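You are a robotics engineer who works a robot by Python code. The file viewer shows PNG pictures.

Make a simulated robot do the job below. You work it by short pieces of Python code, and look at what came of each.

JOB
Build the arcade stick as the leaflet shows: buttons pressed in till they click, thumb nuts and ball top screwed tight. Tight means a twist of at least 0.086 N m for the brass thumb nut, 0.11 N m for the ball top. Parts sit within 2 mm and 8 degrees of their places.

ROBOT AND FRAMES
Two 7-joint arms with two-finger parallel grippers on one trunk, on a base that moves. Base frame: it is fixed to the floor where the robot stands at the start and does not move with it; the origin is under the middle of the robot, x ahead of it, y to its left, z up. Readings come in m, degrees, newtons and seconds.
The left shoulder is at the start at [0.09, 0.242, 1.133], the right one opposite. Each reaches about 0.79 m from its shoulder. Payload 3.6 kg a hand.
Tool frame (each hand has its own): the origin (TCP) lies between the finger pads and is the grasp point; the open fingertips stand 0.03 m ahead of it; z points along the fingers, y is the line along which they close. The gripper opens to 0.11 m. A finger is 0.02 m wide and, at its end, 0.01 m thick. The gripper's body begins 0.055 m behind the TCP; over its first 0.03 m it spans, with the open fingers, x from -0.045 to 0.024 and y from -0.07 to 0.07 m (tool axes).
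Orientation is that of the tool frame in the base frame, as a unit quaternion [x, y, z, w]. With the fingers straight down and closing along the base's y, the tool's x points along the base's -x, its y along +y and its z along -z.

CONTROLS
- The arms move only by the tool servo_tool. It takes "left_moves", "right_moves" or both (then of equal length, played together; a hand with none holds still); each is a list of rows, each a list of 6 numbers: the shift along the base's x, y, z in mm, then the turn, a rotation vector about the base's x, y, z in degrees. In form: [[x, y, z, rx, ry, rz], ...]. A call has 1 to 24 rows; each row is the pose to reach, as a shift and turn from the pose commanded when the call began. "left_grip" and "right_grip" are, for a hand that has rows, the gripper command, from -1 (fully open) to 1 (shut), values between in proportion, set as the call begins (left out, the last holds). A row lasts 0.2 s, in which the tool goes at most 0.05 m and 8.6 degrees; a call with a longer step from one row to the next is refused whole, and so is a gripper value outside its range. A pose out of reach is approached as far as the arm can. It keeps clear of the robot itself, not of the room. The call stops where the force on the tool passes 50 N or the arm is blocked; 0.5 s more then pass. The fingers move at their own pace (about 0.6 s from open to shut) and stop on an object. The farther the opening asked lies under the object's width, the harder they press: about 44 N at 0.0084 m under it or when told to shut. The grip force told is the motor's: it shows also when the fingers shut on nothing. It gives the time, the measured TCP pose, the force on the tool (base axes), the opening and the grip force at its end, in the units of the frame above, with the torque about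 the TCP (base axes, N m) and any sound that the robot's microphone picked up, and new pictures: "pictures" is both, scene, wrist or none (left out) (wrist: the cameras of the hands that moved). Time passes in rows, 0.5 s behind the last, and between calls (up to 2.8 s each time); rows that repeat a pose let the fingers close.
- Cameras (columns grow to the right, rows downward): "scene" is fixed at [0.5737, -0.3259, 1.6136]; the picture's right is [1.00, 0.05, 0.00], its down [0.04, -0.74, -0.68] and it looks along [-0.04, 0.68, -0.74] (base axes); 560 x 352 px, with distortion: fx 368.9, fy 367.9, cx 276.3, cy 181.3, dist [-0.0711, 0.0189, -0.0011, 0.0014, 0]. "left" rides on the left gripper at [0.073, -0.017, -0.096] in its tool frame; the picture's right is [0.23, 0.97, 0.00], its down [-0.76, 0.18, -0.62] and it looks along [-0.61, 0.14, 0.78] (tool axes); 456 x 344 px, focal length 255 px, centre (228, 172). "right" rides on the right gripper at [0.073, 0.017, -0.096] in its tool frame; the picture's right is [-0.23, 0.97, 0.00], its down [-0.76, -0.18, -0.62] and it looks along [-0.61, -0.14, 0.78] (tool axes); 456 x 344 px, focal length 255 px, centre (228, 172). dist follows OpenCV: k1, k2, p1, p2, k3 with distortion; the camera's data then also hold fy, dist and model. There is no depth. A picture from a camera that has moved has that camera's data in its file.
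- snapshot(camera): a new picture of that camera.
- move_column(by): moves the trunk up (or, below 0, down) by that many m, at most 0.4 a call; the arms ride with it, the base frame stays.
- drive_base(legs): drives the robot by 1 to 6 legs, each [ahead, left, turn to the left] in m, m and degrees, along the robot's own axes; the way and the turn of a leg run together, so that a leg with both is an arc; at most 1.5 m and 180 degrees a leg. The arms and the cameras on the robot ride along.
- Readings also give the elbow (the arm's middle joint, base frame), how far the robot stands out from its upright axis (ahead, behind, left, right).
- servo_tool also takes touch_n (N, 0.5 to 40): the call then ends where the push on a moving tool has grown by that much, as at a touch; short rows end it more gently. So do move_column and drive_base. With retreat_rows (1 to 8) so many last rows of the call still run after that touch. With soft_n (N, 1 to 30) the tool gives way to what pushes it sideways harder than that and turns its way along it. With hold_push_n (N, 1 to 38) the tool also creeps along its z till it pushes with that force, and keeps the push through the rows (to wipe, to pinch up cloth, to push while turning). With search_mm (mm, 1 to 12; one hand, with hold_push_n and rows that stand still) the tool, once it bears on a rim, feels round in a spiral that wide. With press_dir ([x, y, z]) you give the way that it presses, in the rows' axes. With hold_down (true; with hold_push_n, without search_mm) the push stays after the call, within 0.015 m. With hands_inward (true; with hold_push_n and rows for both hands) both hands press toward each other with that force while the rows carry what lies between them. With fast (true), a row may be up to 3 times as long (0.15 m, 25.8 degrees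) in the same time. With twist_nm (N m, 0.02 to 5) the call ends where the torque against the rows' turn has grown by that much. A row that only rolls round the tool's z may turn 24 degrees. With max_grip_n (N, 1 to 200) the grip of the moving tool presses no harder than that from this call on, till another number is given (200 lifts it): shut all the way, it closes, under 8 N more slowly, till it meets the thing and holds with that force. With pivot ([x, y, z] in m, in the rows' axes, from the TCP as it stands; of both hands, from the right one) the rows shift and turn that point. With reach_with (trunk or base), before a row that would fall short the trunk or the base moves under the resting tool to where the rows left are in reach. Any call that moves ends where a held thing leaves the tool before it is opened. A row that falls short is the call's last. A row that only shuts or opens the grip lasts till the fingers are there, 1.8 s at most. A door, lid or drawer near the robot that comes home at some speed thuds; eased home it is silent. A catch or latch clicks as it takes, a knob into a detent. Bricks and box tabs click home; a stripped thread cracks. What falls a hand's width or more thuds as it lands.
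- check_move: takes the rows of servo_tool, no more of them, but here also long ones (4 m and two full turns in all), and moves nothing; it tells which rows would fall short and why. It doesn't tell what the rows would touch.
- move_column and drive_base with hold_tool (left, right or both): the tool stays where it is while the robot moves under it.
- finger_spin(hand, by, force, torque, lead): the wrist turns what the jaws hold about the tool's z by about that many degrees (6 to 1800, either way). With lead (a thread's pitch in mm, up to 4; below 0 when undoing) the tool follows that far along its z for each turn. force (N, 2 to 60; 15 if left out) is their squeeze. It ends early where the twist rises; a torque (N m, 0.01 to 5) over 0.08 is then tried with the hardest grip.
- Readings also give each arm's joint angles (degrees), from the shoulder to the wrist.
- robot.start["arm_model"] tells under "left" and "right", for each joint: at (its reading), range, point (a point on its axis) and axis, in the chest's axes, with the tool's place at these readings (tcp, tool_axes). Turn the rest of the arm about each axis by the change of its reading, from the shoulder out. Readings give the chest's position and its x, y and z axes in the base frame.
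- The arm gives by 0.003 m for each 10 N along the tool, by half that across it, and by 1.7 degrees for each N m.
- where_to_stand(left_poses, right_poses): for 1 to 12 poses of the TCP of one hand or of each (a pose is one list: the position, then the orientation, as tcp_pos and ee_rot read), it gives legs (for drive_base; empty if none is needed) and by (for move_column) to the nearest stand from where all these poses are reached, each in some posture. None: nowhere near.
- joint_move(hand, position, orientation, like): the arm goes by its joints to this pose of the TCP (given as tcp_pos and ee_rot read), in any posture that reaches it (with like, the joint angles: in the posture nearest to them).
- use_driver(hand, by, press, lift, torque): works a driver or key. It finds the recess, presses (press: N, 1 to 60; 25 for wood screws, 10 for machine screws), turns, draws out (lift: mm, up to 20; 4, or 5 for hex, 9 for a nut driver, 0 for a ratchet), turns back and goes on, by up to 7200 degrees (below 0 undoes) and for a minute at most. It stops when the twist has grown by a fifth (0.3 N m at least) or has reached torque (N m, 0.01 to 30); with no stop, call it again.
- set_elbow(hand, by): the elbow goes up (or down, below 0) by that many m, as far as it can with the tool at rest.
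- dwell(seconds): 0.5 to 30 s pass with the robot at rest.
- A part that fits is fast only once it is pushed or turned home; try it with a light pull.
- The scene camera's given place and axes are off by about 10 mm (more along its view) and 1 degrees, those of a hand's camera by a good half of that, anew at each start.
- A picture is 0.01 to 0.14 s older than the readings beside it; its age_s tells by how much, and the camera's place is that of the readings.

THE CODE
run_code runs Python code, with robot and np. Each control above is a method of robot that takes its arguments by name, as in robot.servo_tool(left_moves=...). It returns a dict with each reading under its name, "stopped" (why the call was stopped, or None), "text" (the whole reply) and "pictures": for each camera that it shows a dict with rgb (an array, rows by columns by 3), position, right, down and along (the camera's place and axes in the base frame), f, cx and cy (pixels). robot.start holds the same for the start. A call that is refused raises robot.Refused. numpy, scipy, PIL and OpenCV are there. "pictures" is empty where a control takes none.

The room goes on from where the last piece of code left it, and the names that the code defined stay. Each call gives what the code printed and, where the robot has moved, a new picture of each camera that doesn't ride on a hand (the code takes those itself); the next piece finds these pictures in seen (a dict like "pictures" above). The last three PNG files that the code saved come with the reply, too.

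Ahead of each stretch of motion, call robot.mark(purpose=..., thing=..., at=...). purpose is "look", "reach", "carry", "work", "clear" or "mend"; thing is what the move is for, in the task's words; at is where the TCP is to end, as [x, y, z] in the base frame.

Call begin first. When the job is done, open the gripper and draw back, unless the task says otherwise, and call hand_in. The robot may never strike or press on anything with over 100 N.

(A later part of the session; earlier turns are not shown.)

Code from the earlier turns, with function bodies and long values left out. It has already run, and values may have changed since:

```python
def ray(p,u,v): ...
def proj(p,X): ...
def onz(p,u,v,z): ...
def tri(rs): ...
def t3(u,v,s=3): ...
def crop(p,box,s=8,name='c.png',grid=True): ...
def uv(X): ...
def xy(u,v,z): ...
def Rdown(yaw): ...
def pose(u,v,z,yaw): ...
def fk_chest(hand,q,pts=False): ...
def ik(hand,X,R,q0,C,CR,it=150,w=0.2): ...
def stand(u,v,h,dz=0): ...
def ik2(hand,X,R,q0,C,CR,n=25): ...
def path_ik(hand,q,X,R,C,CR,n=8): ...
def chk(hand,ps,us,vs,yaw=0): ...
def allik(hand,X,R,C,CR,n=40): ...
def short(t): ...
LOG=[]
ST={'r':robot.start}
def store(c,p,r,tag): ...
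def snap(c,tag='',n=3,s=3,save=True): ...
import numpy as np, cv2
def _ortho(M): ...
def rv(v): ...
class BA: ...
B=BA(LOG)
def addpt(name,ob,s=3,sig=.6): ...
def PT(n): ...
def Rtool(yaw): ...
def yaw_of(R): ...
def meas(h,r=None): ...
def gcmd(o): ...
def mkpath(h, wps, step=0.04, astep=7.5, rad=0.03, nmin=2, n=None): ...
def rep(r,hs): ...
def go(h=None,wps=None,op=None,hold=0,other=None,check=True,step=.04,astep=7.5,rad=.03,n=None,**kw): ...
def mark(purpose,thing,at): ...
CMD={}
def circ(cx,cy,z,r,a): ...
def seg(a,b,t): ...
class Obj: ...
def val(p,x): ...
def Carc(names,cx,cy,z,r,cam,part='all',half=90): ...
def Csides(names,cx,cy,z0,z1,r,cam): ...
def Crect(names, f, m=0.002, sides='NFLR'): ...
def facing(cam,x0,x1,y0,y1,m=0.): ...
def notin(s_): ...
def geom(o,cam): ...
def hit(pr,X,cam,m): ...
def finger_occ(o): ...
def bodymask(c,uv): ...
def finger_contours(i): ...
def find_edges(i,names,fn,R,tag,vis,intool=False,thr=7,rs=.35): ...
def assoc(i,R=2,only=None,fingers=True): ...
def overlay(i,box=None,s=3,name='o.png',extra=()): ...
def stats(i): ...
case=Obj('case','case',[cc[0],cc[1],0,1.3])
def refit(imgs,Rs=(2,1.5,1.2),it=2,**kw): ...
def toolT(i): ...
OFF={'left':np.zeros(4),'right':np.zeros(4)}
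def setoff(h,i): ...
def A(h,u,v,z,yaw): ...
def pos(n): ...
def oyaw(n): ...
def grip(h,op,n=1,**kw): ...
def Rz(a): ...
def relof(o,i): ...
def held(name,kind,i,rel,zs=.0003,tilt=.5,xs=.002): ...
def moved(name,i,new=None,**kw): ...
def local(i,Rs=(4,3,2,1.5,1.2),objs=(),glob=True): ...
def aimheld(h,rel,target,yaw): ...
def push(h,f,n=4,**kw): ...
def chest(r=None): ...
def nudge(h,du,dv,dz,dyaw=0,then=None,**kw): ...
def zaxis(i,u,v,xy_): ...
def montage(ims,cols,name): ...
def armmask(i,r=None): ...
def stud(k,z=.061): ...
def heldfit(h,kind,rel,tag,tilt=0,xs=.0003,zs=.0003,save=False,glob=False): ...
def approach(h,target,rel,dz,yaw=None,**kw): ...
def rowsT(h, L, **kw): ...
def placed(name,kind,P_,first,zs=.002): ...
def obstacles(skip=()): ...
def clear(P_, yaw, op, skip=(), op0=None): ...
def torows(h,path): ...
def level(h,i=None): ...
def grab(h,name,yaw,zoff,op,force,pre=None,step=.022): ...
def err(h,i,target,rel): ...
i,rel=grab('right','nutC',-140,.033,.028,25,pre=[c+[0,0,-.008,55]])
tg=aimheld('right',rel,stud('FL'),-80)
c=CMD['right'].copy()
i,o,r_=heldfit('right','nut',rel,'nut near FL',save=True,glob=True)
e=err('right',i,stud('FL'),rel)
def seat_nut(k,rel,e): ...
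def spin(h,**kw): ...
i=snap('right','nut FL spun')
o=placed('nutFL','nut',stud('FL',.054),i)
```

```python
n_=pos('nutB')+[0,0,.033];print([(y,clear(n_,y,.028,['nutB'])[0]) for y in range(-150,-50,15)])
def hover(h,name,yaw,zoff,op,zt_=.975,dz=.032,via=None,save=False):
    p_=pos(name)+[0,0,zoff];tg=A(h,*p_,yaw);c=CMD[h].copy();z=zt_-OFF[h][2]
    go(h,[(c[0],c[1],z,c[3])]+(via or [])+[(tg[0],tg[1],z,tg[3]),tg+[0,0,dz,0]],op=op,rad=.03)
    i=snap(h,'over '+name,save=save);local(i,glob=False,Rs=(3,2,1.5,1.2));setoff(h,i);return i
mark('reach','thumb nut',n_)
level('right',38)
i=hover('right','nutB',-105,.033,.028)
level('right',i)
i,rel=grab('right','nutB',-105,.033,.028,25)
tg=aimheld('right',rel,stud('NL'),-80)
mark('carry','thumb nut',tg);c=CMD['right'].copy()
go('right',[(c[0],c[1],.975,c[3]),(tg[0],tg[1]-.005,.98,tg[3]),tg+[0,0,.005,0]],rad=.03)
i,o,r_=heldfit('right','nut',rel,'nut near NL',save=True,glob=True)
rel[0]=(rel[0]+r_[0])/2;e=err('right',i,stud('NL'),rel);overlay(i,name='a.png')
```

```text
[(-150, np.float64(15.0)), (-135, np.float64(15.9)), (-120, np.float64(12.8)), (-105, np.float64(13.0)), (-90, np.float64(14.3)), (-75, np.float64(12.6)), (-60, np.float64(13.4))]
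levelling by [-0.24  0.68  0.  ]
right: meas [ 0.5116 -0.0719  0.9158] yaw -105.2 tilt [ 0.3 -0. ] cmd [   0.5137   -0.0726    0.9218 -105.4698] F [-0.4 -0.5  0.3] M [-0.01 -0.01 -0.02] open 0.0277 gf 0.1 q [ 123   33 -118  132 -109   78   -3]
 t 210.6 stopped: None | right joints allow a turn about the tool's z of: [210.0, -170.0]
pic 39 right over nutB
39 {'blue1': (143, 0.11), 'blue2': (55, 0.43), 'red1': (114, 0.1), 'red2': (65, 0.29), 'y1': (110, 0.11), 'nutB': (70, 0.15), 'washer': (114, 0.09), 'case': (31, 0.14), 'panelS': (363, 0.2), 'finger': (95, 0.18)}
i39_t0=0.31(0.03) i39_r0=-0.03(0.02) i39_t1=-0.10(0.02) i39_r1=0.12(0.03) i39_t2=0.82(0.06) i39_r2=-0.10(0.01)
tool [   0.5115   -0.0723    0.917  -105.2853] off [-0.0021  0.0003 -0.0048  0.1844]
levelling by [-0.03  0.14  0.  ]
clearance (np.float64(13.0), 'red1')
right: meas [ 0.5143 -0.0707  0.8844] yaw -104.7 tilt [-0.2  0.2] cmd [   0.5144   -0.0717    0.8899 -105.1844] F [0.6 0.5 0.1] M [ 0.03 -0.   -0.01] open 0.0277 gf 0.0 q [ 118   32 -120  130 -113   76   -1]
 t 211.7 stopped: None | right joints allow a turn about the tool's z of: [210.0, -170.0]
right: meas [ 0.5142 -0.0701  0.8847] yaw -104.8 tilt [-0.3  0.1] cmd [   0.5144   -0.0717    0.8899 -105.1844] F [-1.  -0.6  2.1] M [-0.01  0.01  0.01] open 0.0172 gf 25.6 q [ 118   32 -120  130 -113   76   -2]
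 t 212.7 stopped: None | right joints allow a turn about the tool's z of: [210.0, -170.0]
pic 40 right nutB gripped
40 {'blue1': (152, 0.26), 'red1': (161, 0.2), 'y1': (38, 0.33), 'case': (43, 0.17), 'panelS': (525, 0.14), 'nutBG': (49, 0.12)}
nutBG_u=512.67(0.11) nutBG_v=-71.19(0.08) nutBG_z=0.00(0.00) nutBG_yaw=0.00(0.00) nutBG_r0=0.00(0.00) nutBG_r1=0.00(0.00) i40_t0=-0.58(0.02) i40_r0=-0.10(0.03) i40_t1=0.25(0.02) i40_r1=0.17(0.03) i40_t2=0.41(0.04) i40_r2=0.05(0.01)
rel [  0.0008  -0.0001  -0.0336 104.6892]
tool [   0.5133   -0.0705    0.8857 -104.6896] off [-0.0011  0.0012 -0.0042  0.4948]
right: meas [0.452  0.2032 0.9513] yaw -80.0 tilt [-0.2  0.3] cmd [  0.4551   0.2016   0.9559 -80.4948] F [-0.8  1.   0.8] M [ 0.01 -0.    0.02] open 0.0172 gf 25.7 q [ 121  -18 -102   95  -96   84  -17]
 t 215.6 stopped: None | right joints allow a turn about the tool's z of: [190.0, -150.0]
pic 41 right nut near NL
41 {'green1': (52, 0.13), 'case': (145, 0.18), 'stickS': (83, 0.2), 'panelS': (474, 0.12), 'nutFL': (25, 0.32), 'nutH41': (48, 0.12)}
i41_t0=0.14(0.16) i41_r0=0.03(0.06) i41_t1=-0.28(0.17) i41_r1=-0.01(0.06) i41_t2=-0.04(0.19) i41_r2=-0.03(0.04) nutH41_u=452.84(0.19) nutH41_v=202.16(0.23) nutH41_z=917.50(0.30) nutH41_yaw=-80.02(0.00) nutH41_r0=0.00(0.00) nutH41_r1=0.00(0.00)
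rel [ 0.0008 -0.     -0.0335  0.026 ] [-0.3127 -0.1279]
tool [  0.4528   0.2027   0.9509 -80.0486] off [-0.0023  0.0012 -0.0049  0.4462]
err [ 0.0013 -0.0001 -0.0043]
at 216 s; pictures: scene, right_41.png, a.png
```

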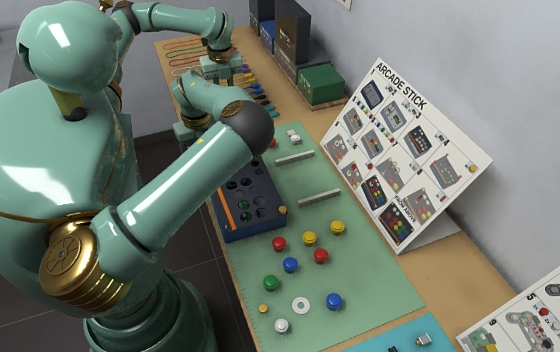

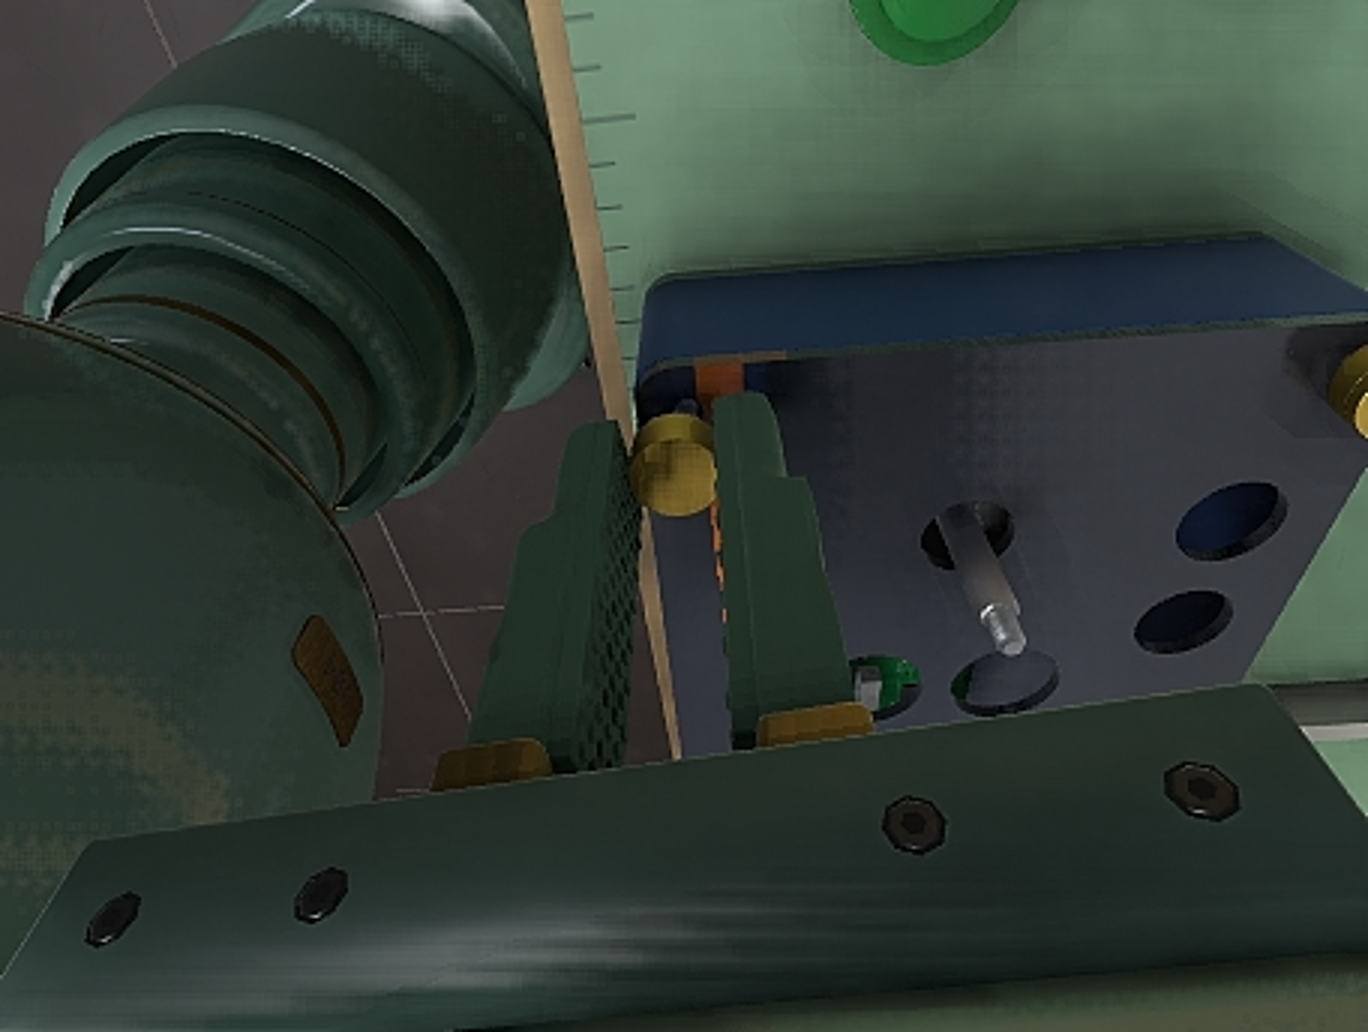

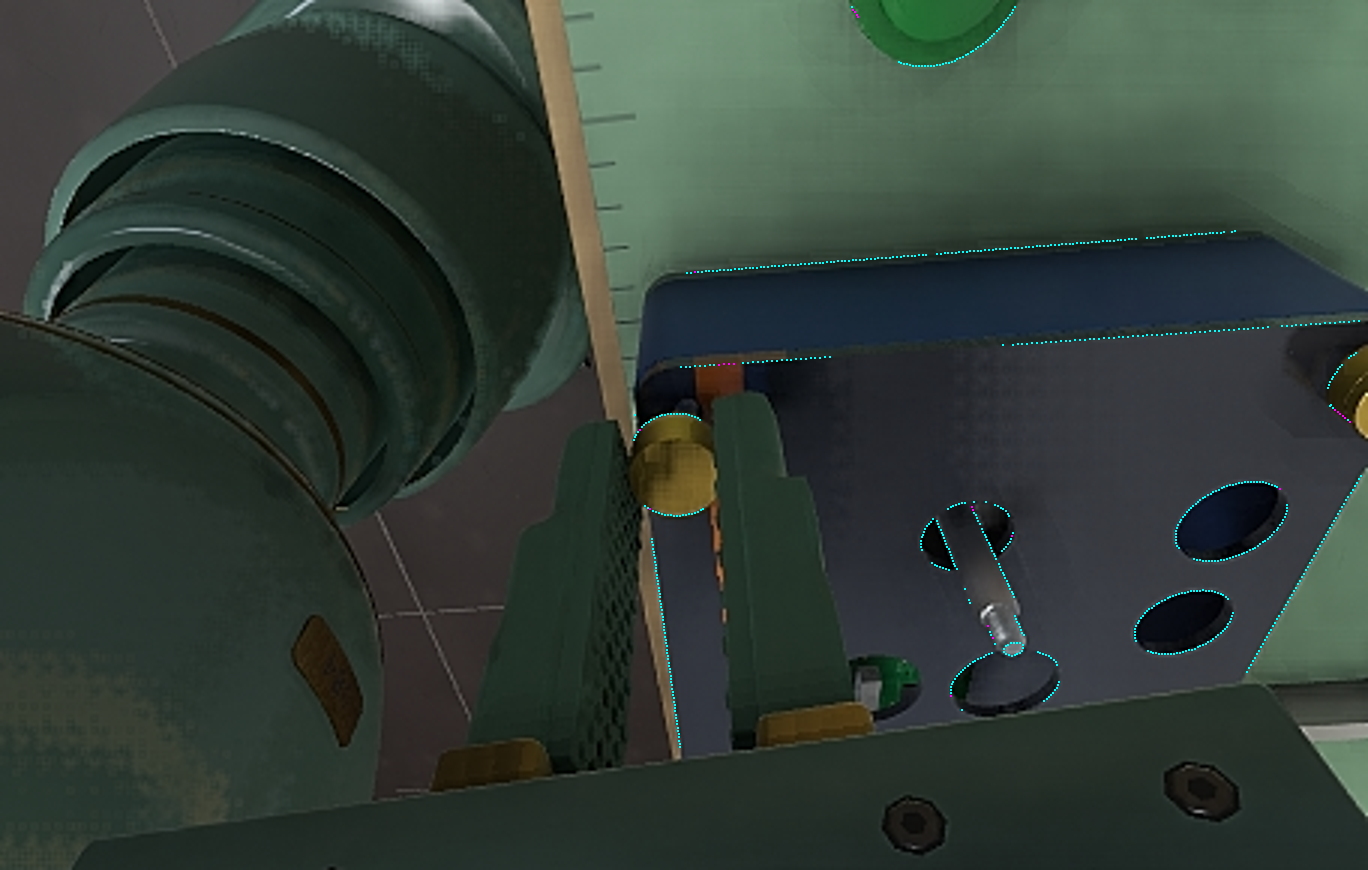

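```python
z=seat_nut('NL',rel,e)
if z<.0578:
    mark('work','thumb nut',CMD['right'])
    r=spin('right',by=1500,force=15,torque=.13,lead=.8)
    i=snap('right','nut NL spun')
    o=placed('nutNL','nut',stud('NL',.054),i)
    local(i,objs=['nutNL'],glob=False);setoff('right',i);print('nut in case',case.L(o.T()[0]))
    overlay(i,name='a.png')
```

```text
right: meas [0.4553 0.2032 0.9427] yaw -80.0 tilt [-0.2  0.1] cmd [  0.4565   0.2015   0.9476 -80.4948] F [-2.1 -0.9 -2.1] M [-0.04  0.07 -0.03] open 0.0172 gf 25.3 q [ 120  -18 -103   95  -96   83  -16]
 t 217.4 stopped: stopped in row 6 (right hand): the force on the tool changed by as much as was asked; the commanded pose now lies on the row's line, as far along as the tool got | right joints allow a turn about the tool's z of: [190.0, -150.0] | stopped in row 6 (right hand): the force on the tool changed by as much as was asked; the commanded pose now lies on the row's line, as far along as the tool got
pic 42 right nut on NL
42 {'green1': (58, 0.19), 'case': (134, 0.22), 'stickS': (81, 0.19), 'panelS': (415, 0.13), 'nutFL': (19, 0.44), 'nutH42': (49, 0.12)}
i42_t0=-0.52(0.05) i42_r0=0.11(0.05) i42_t1=0.08(0.08) i42_r1=0.01(0.04) i42_t2=0.23(0.11) i42_r2=-0.09(0.03) nutH42_u=454.55(0.11) nutH42_v=202.43(0.18) nutH42_z=908.38(0.25) nutH42_yaw=-79.99(0.00) nutH42_r0=0.00(0.00) nutH42_r1=0.00(0.00)
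rel [ 0.0006 -0.     -0.0335  0.0914] [-0.2991 -0.2315]
tool [  0.4546   0.2029   0.9419 -80.0811] off [-0.0018  0.0014 -0.0057  0.4137]
err [-0.0004 -0.0003  0.0047]
nut base 0.05637679625362568
right: meas [0.4538 0.2016 0.9411] yaw 109.1 tilt [-0.5 -0.3] cmd [   0.4565    0.2015    0.9468 -251.3403] F [-0.2 -0.2  0.5] M [-0.01  0.03  0.01] open 0.028 gf 0.0 q [ 120  -18 -104   95  -96   83  155]
 t 287.2 stopped: None | fingers rolled: 1250.0 | strokes: 8
pic 43 right nut NL spun
43 {'green1': (38, 0.2), 'sleeve': (59, 0.08), 'stickS': (99, 0.12), 'panelS': (185, 0.2), 'nutNL': (74, 0.29), 'finger': (103, 0.18)}
nutNL_u=454.19(0.11) nutNL_v=202.16(0.30) nutNL_z=906.11(0.45) nutNL_yaw=0.00(0.00) nutNL_r0=0.00(0.00) nutNL_r1=0.00(0.00) i43_t0=1.17(0.09) i43_r0=0.04(0.04) i43_t1=-1.03(0.07) i43_r1=-0.15(0.04) i43_t2=-0.55(0.16) i43_r2=-0.04(0.02)
tool [  0.4544   0.2016   0.9402 109.0506] off [-0.0021  0.0002 -0.0066  0.3909]
nut in case [-0.069   0.1091  0.0541]
at 287 s; pictures: scene, right_43.png, a.png
```

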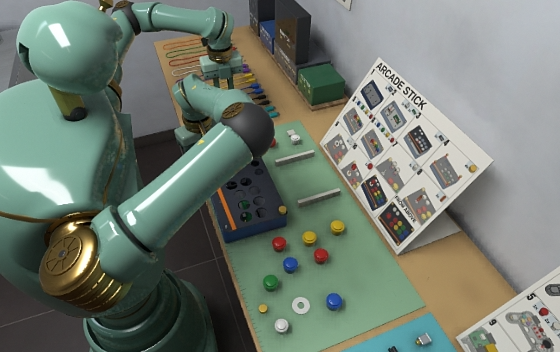

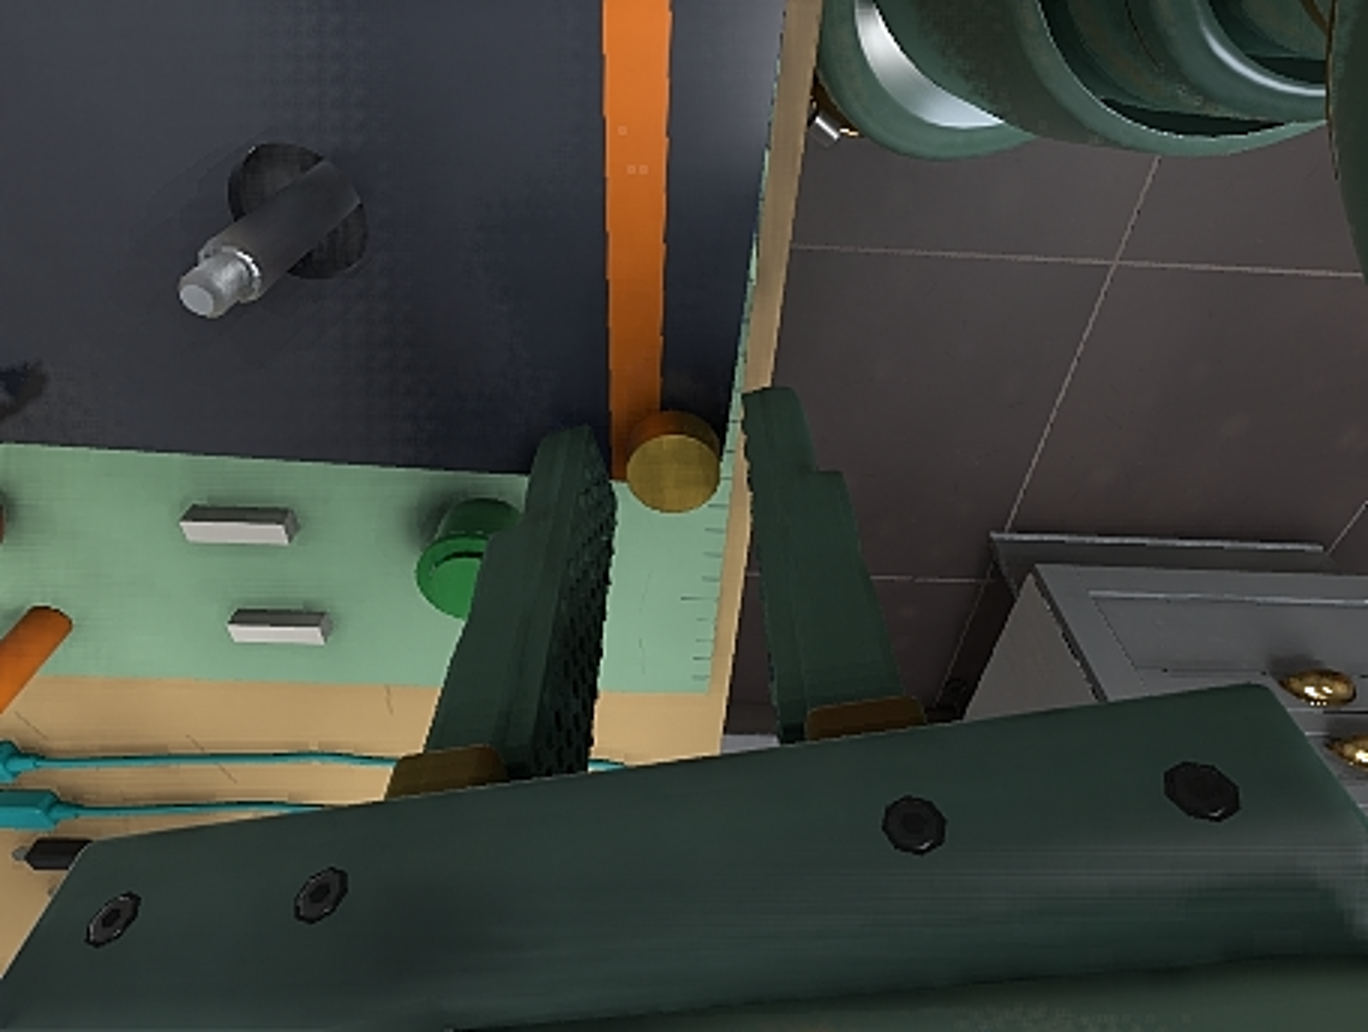

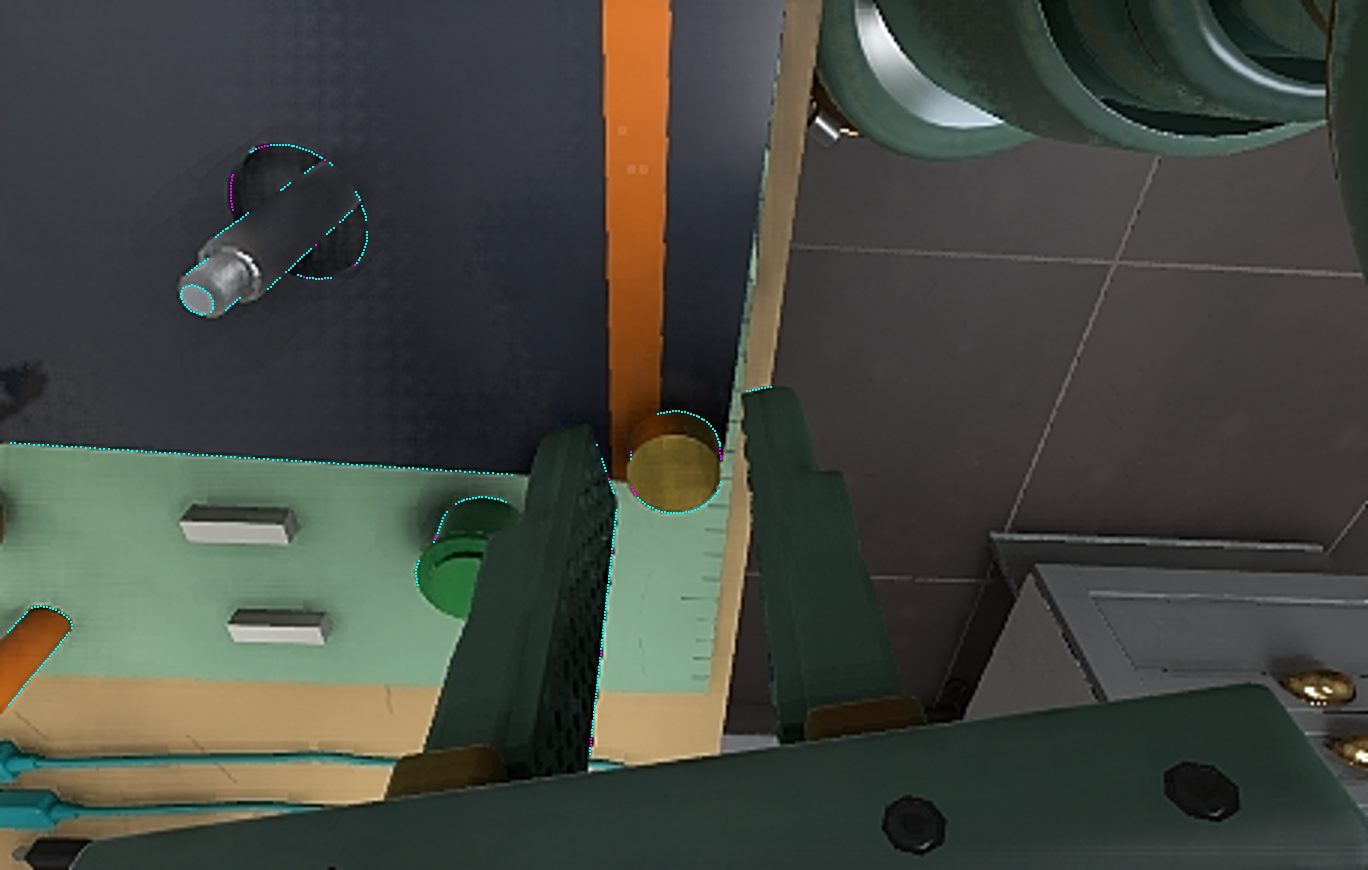

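```python
print(ST['r']['text'][-300:])
r=spin('right',by=360,force=15,torque=.13,lead=.8)
i=snap('right','nut NL spun2')
local(i,objs=['nutNL'],glob=False);setoff('right',i);print('nut in case',case.L(o.T()[0]))
```

```text
9]
trunk travel left (down, up): [-0.253, 0.51]
robot x, y, heading: [0.1211, 0.1037, 21.8]
stands out: [0.468, 0.297, 0.605, 0.309]
chest position: [0.1818, 0.1298, 1.1403]
chest axes: [[0.9103, 0.366, -0.1932], [-0.3731, 0.9278, -0.0003], [0.1791, 0.0723, 0.9812]]
fingers rolled: 1250.0
strokes: 8
right: meas [0.4544 0.2018 0.9413] yaw -74.6 tilt [-0.2 -0.3] cmd [  0.4565   0.2015   0.9479 -74.9581] F [-0.7  0.2  0. ] M [ 0.01 -0.01 -0.02] open 0.0275 gf 0.0 q [ 123  -19 -106   95  -92   79  -22]
 t 319.4 stopped: the twist at the wrist rose to the torque asked for | fingers rolled: 184.0 | strokes: 4 | stopped: the twist at the wrist rose to the torque asked for
pic 44 right nut NL spun2
44 {'green1': (79, 0.11), 'case': (143, 0.15), 'stickS': (46, 0.21), 'panelS': (373, 0.11), 'nutFL': (31, 0.63), 'nutNL': (92, 0.13), 'finger': (82, 0.16)}
nutNL_u=454.32(0.06) nutNL_v=202.82(0.27) nutNL_z=906.79(0.40) nutNL_yaw=0.00(0.00) nutNL_r0=0.00(0.00) nutNL_r1=0.00(0.00) i44_t0=0.49(0.05) i44_r0=0.15(0.05) i44_t1=-0.13(0.09) i44_r1=-0.05(0.05) i44_t2=-0.38(0.12) i44_r2=0.02(0.03)
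tool [  0.4546   0.2022   0.9405 -74.5338] off [-0.0019  0.0007 -0.0074  0.4243]
nut in case [-0.0689  0.1098  0.0548]
at 319 s; pictures: scene, right_44.png
```

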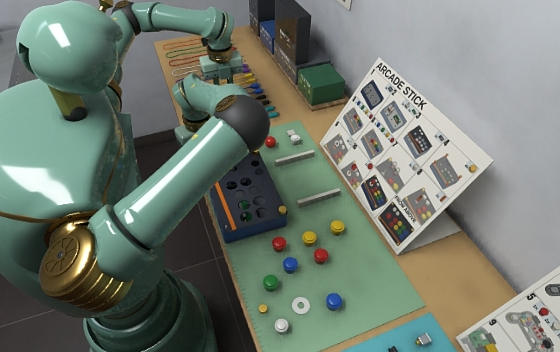

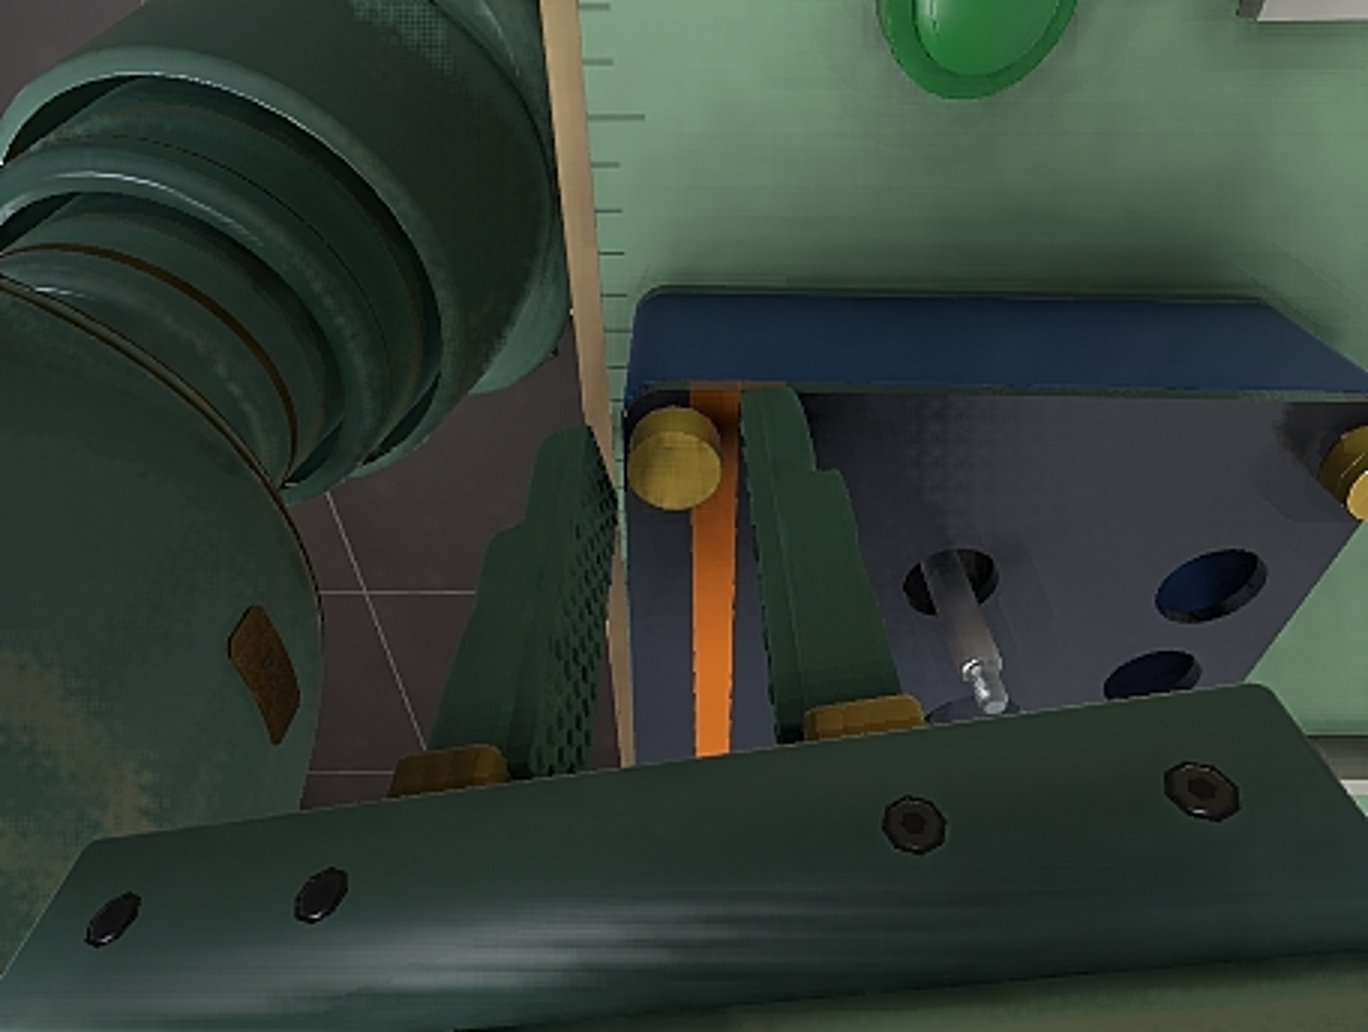

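```python
n_=pos('nutA')+[0,0,.033];print([(y,clear(n_,y,.028,['nutA'])[0]) for y in range(-120,-30,15)])
mark('reach','thumb nut',n_)
level('right',44)
i=hover('right','nutA',-75,.033,.028,zt_=.975)
level('right',i)
i,rel=grab('right','nutA',-75,.033,.028,25)
tg=aimheld('right',rel,stud('NR'),-75)
mark('carry','thumb nut',tg);c=CMD['right'].copy()
go('right',[(c[0],c[1],.97,c[3]),(tg[0],tg[1]-.005,.98,tg[3]),tg+[0,0,.005,0]],rad=.03)
i,o,r_=heldfit('right','nut',rel,'nut near NR',save=True,glob=True)
rel[0]=(rel[0]+r_[0])/2;e=err('right',i,stud('NR'),rel);overlay(i,name='a.png')
```

```text
[(-120, np.float64(16.1)), (-105, np.float64(20.6)), (-90, np.float64(21.6)), (-75, np.float64(16.4)), (-60, np.float64(13.7)), (-45, np.float64(14.4))]
levelling by [ 0.08 -0.13  0.  ]
right: meas [ 0.4859 -0.2097  0.9166] yaw -75.0 tilt [ 0.1 -0.3] cmd [  0.4885  -0.2103   0.9244 -75.4243] F [-0.2  0.4  0.4] M [-0.   -0.01  0.03] open 0.0275 gf 0.1 q [ 126   66 -125  142 -120   90  -58]
 t 322.9 stopped: None | right joints allow a turn about the tool's z of: [240.0, -120.0]
pic 45 right over nutA
45 {'green2': (174, 0.14), 'blue1': (79, 0.09), 'blue2': (130, 0.22), 'white2': (38, 0.24), 'nutA': (81, 0.09), 'washer': (209, 0.09), 'finger': (121, 0.13)}
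i45_t0=-0.52(0.06) i45_r0=-0.06(0.05) i45_t1=0.06(0.07) i45_r1=0.06(0.05) i45_t2=-0.21(0.10) i45_r2=-0.03(0.02)
tool [  0.4856  -0.2092   0.9164 -75.083 ] off [-0.003   0.0011 -0.008   0.3412]
levelling by [0.35 0.05 0.  ]
clearance (np.float64(16.4), 'green2')
right: meas [ 0.4901 -0.2102  0.8864] yaw -75.1 tilt [ 0.2 -0. ] cmd [  0.4897  -0.2107   0.893  -75.3412] F [-0.3  0.4  1.1] M [-0.01 -0.02 -0.01] open 0.0275 gf 0.1 q [ 117   66 -123  140 -126   87  -57]
 t 324.2 stopped: None | right joints allow a turn about the tool's z of: [240.0, -120.0]
right: meas [ 0.4876 -0.2108  0.8867] yaw -75.1 tilt [ 0.2 -0. ] cmd [  0.4897  -0.2107   0.893  -75.3412] F [ 0.  -1.   0.6] M [-0.02 -0.01 -0.03] open 0.0168 gf 25.2 q [ 117   66 -123  140 -126   87  -57]
 t 325.2 stopped: None | right joints allow a turn about the tool's z of: [240.0, -120.0]
pic 46 right nutA gripped
46 {'green2': (212, 0.11), 'blue1': (48, 0.2), 'blue2': (74, 0.35), 'washer': (216, 0.12), 'nutAG': (48, 0.08)}
nutAG_u=487.42(0.13) nutAG_v=-209.91(0.11) nutAG_z=0.00(0.00) nutAG_yaw=0.00(0.00) nutAG_r0=0.00(0.00) nutAG_r1=0.00(0.00) i46_t0=-0.15(0.06) i46_r0=-0.12(0.05) i46_t1=0.31(0.05) i46_r1=-0.03(0.06) i46_t2=-0.23(0.13) i46_r2=-0.03(0.03)
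rel [-0.0005 -0.0002 -0.0339 75.1227]
tool [  0.4876  -0.2103   0.8859 -75.1225] off [-0.0021  0.0004 -0.0071  0.2188]
right: meas [ 0.459  -0.017   0.9518] yaw -75.1 tilt [ 0.2 -0. ] cmd [  0.4613  -0.0167   0.959  -75.2188] F [-0.8  0.2  0.2] M [-0.01 -0.02 -0.01] open 0.0168 gf 25.4 q [ 116   24 -102  136 -111   91  -22]
 t 327.4 stopped: None | right joints allow a turn about the tool's z of: [230.0, -150.0]
pic 47 right nut near NR
47 {'blue1': (93, 0.13), 'red1': (104, 0.13), 'red2': (66, 0.17), 'y1': (111, 0.25), 'panelS': (655, 0.11), 'nutFR': (56, 0.12), 'nutH47': (47, 0.19)}
i47_t0=-0.14(0.14) i47_r0=-0.08(0.04) i47_t1=0.04(0.14) i47_r1=0.12(0.05) i47_t2=-0.11(0.18) i47_r2=-0.07(0.03) nutH47_u=458.98(0.18) nutH47_v=-15.60(0.22) nutH47_z=918.02(0.30) nutH47_yaw=-75.11(0.00) nutH47_r0=0.00(0.00) nutH47_r1=0.00(0.00)
rel [-0.0006 -0.0001 -0.0337  0.0709] [0.1087 0.0256]
tool [  0.4592  -0.0161   0.9518 -75.1822] off [-0.0022  0.0007 -0.0072  0.0365]
err [ 0.     -0.0003 -0.0049]
at 327 s; pictures: scene, right_47.png, a.png
```

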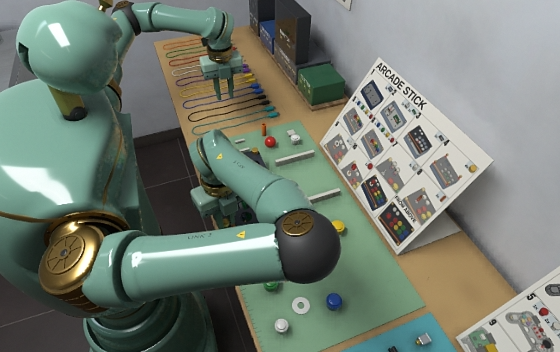

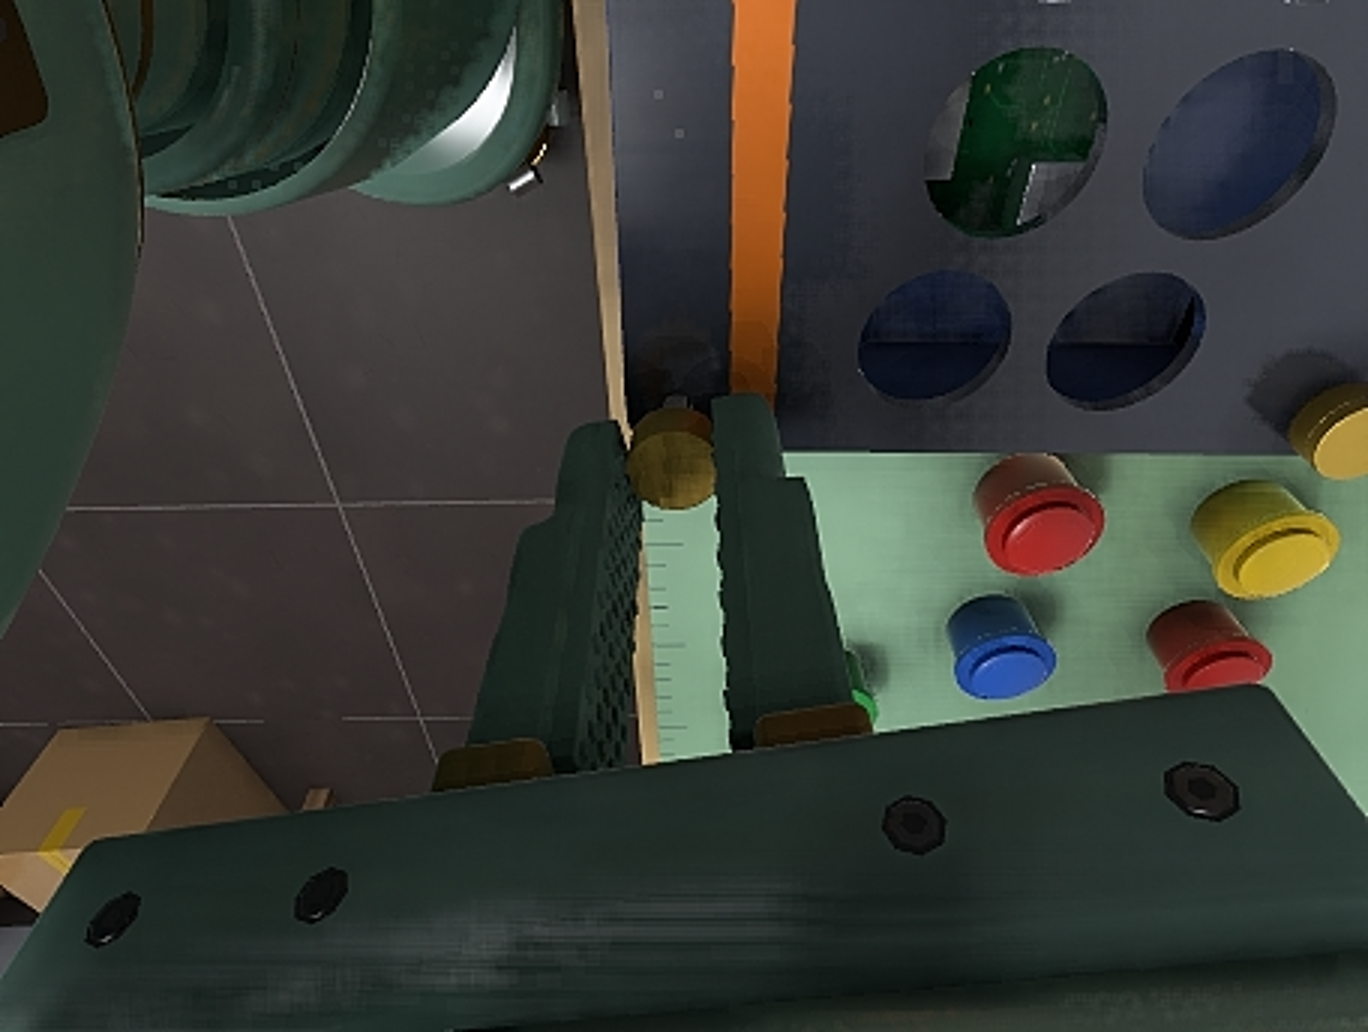

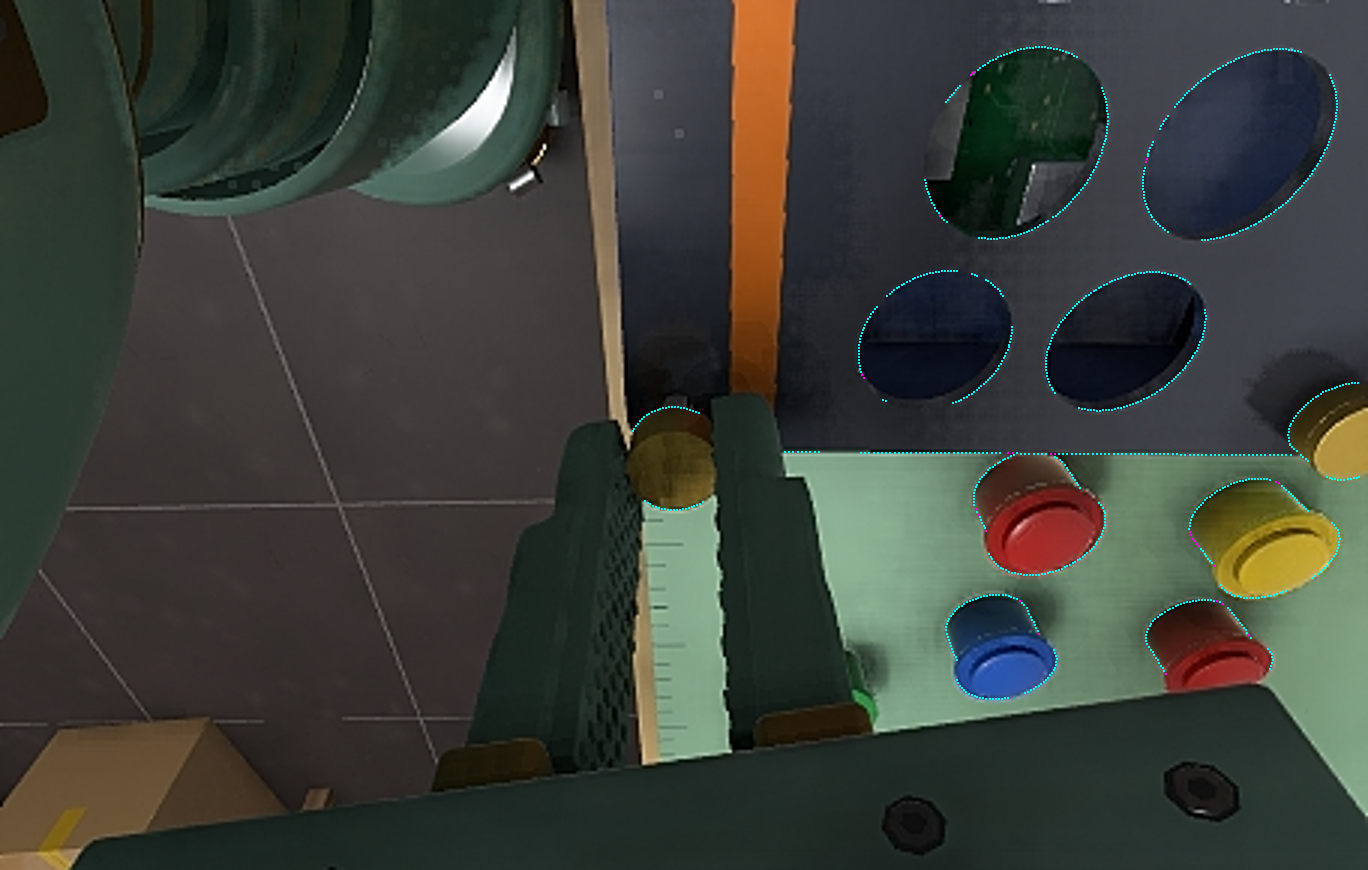

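```python
z=seat_nut('NR',rel,e)
if z<.0578:
    mark('work','thumb nut',CMD['right'])
    r=spin('right',by=1500,force=15,torque=.13,lead=.8)
    if not r['stopped']: r=spin('right',by=500,force=15,torque=.13,lead=.8)
    i=snap('right','nut NR spun')
    o=placed('nutNR','nut',stud('NR',.054),i)
    local(i,objs=['nutNR'],glob=False);setoff('right',i);print('nut in case',case.L(o.T()[0]))
    overlay(i,name='a.png')
```

```text
right: meas [ 0.4574 -0.0179  0.9421] yaw -75.1 tilt [ 0.2 -0. ] cmd [  0.4614  -0.017    0.9493 -75.2188] F [-0.6 -0.4 -2. ] M [0.   0.01 0.  ] open 0.0168 gf 25.7 q [ 115   24 -103  136 -113   90  -22]
 t 329.2 stopped: stopped in row 6 (right hand): the force on the tool changed by as much as was asked; the commanded pose now lies on the row's line, as far along as the tool got | right joints allow a turn about the tool's z of: [230.0, -150.0] | stopped in row 6 (right hand): the force on the tool changed by as much as was asked; the commanded pose now lies on the row's line, as far along as the tool got
pic 48 right nut on NR
48 {'blue1': (70, 0.16), 'red1': (97, 0.12), 'red2': (57, 0.19), 'y1': (107, 0.28), 'panelS': (659, 0.1), 'nutFR': (35, 0.18), 'nutH48': (47, 0.15)}
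i48_t0=0.77(0.06) i48_r0=-0.14(0.04) i48_t1=0.85(0.04) i48_r1=0.12(0.04) i48_t2=-0.17(0.12) i48_r2=-0.06(0.02) nutH48_u=459.07(0.12) nutH48_v=-15.76(0.17) nutH48_z=908.44(0.26) nutH48_yaw=-75.09(0.00) nutH48_r0=0.00(0.00) nutH48_r1=0.00(0.00)
rel [-0.0007 -0.0001 -0.0337  0.0611] [0.142  0.0096]
tool [  0.4593  -0.0163   0.9422 -75.1519] off [-0.002   0.0007 -0.0072  0.0668]
err [-0.0001  0.      0.0047]
nut base 0.05643744207845702
right: meas [ 0.4616 -0.0181  0.9398] yaw -129.1 tilt [-0.1 -0. ] cmd [   0.4614   -0.017     0.947  -129.1525] F [0.4 0.2 0.9] M [ 0.03 -0.01  0.02] open 0.0275 gf 0.0 q [ 109   25  -98  135 -118   98   28]
 t 407.6 stopped: the twist at the wrist rose to the torque asked for | fingers rolled: 1190.0 | strokes: 10 | stopped: the twist at the wrist rose to the torque asked for
pic 49 right nut NR spun
49 {'green2': (132, 0.28), 'blue1': (68, 0.11), 'red1': (177, 0.4), 'white2': (41, 0.33), 'panelS': (256, 0.43), 'nutNR': (92, 0.09), 'finger': (92, 0.19)}
nutNR_u=460.52(0.21) nutNR_v=-16.63(0.17) nutNR_z=906.78(0.40) nutNR_yaw=0.00(0.00) nutNR_r0=0.00(0.00) nutNR_r1=0.00(0.00) i49_t0=-0.75(0.07) i49_r0=-0.01(0.03) i49_t1=0.96(0.05) i49_r1=-0.55(0.05) i49_t2=1.29(0.12) i49_r2=0.30(0.02)
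tool [   0.4612   -0.016     0.9413 -128.7862] off [-0.0002  0.001  -0.0056  0.3663]
nut in case [-0.0676 -0.1098  0.0548]
at 408 s; pictures: scene, right_49.png, a.png
```

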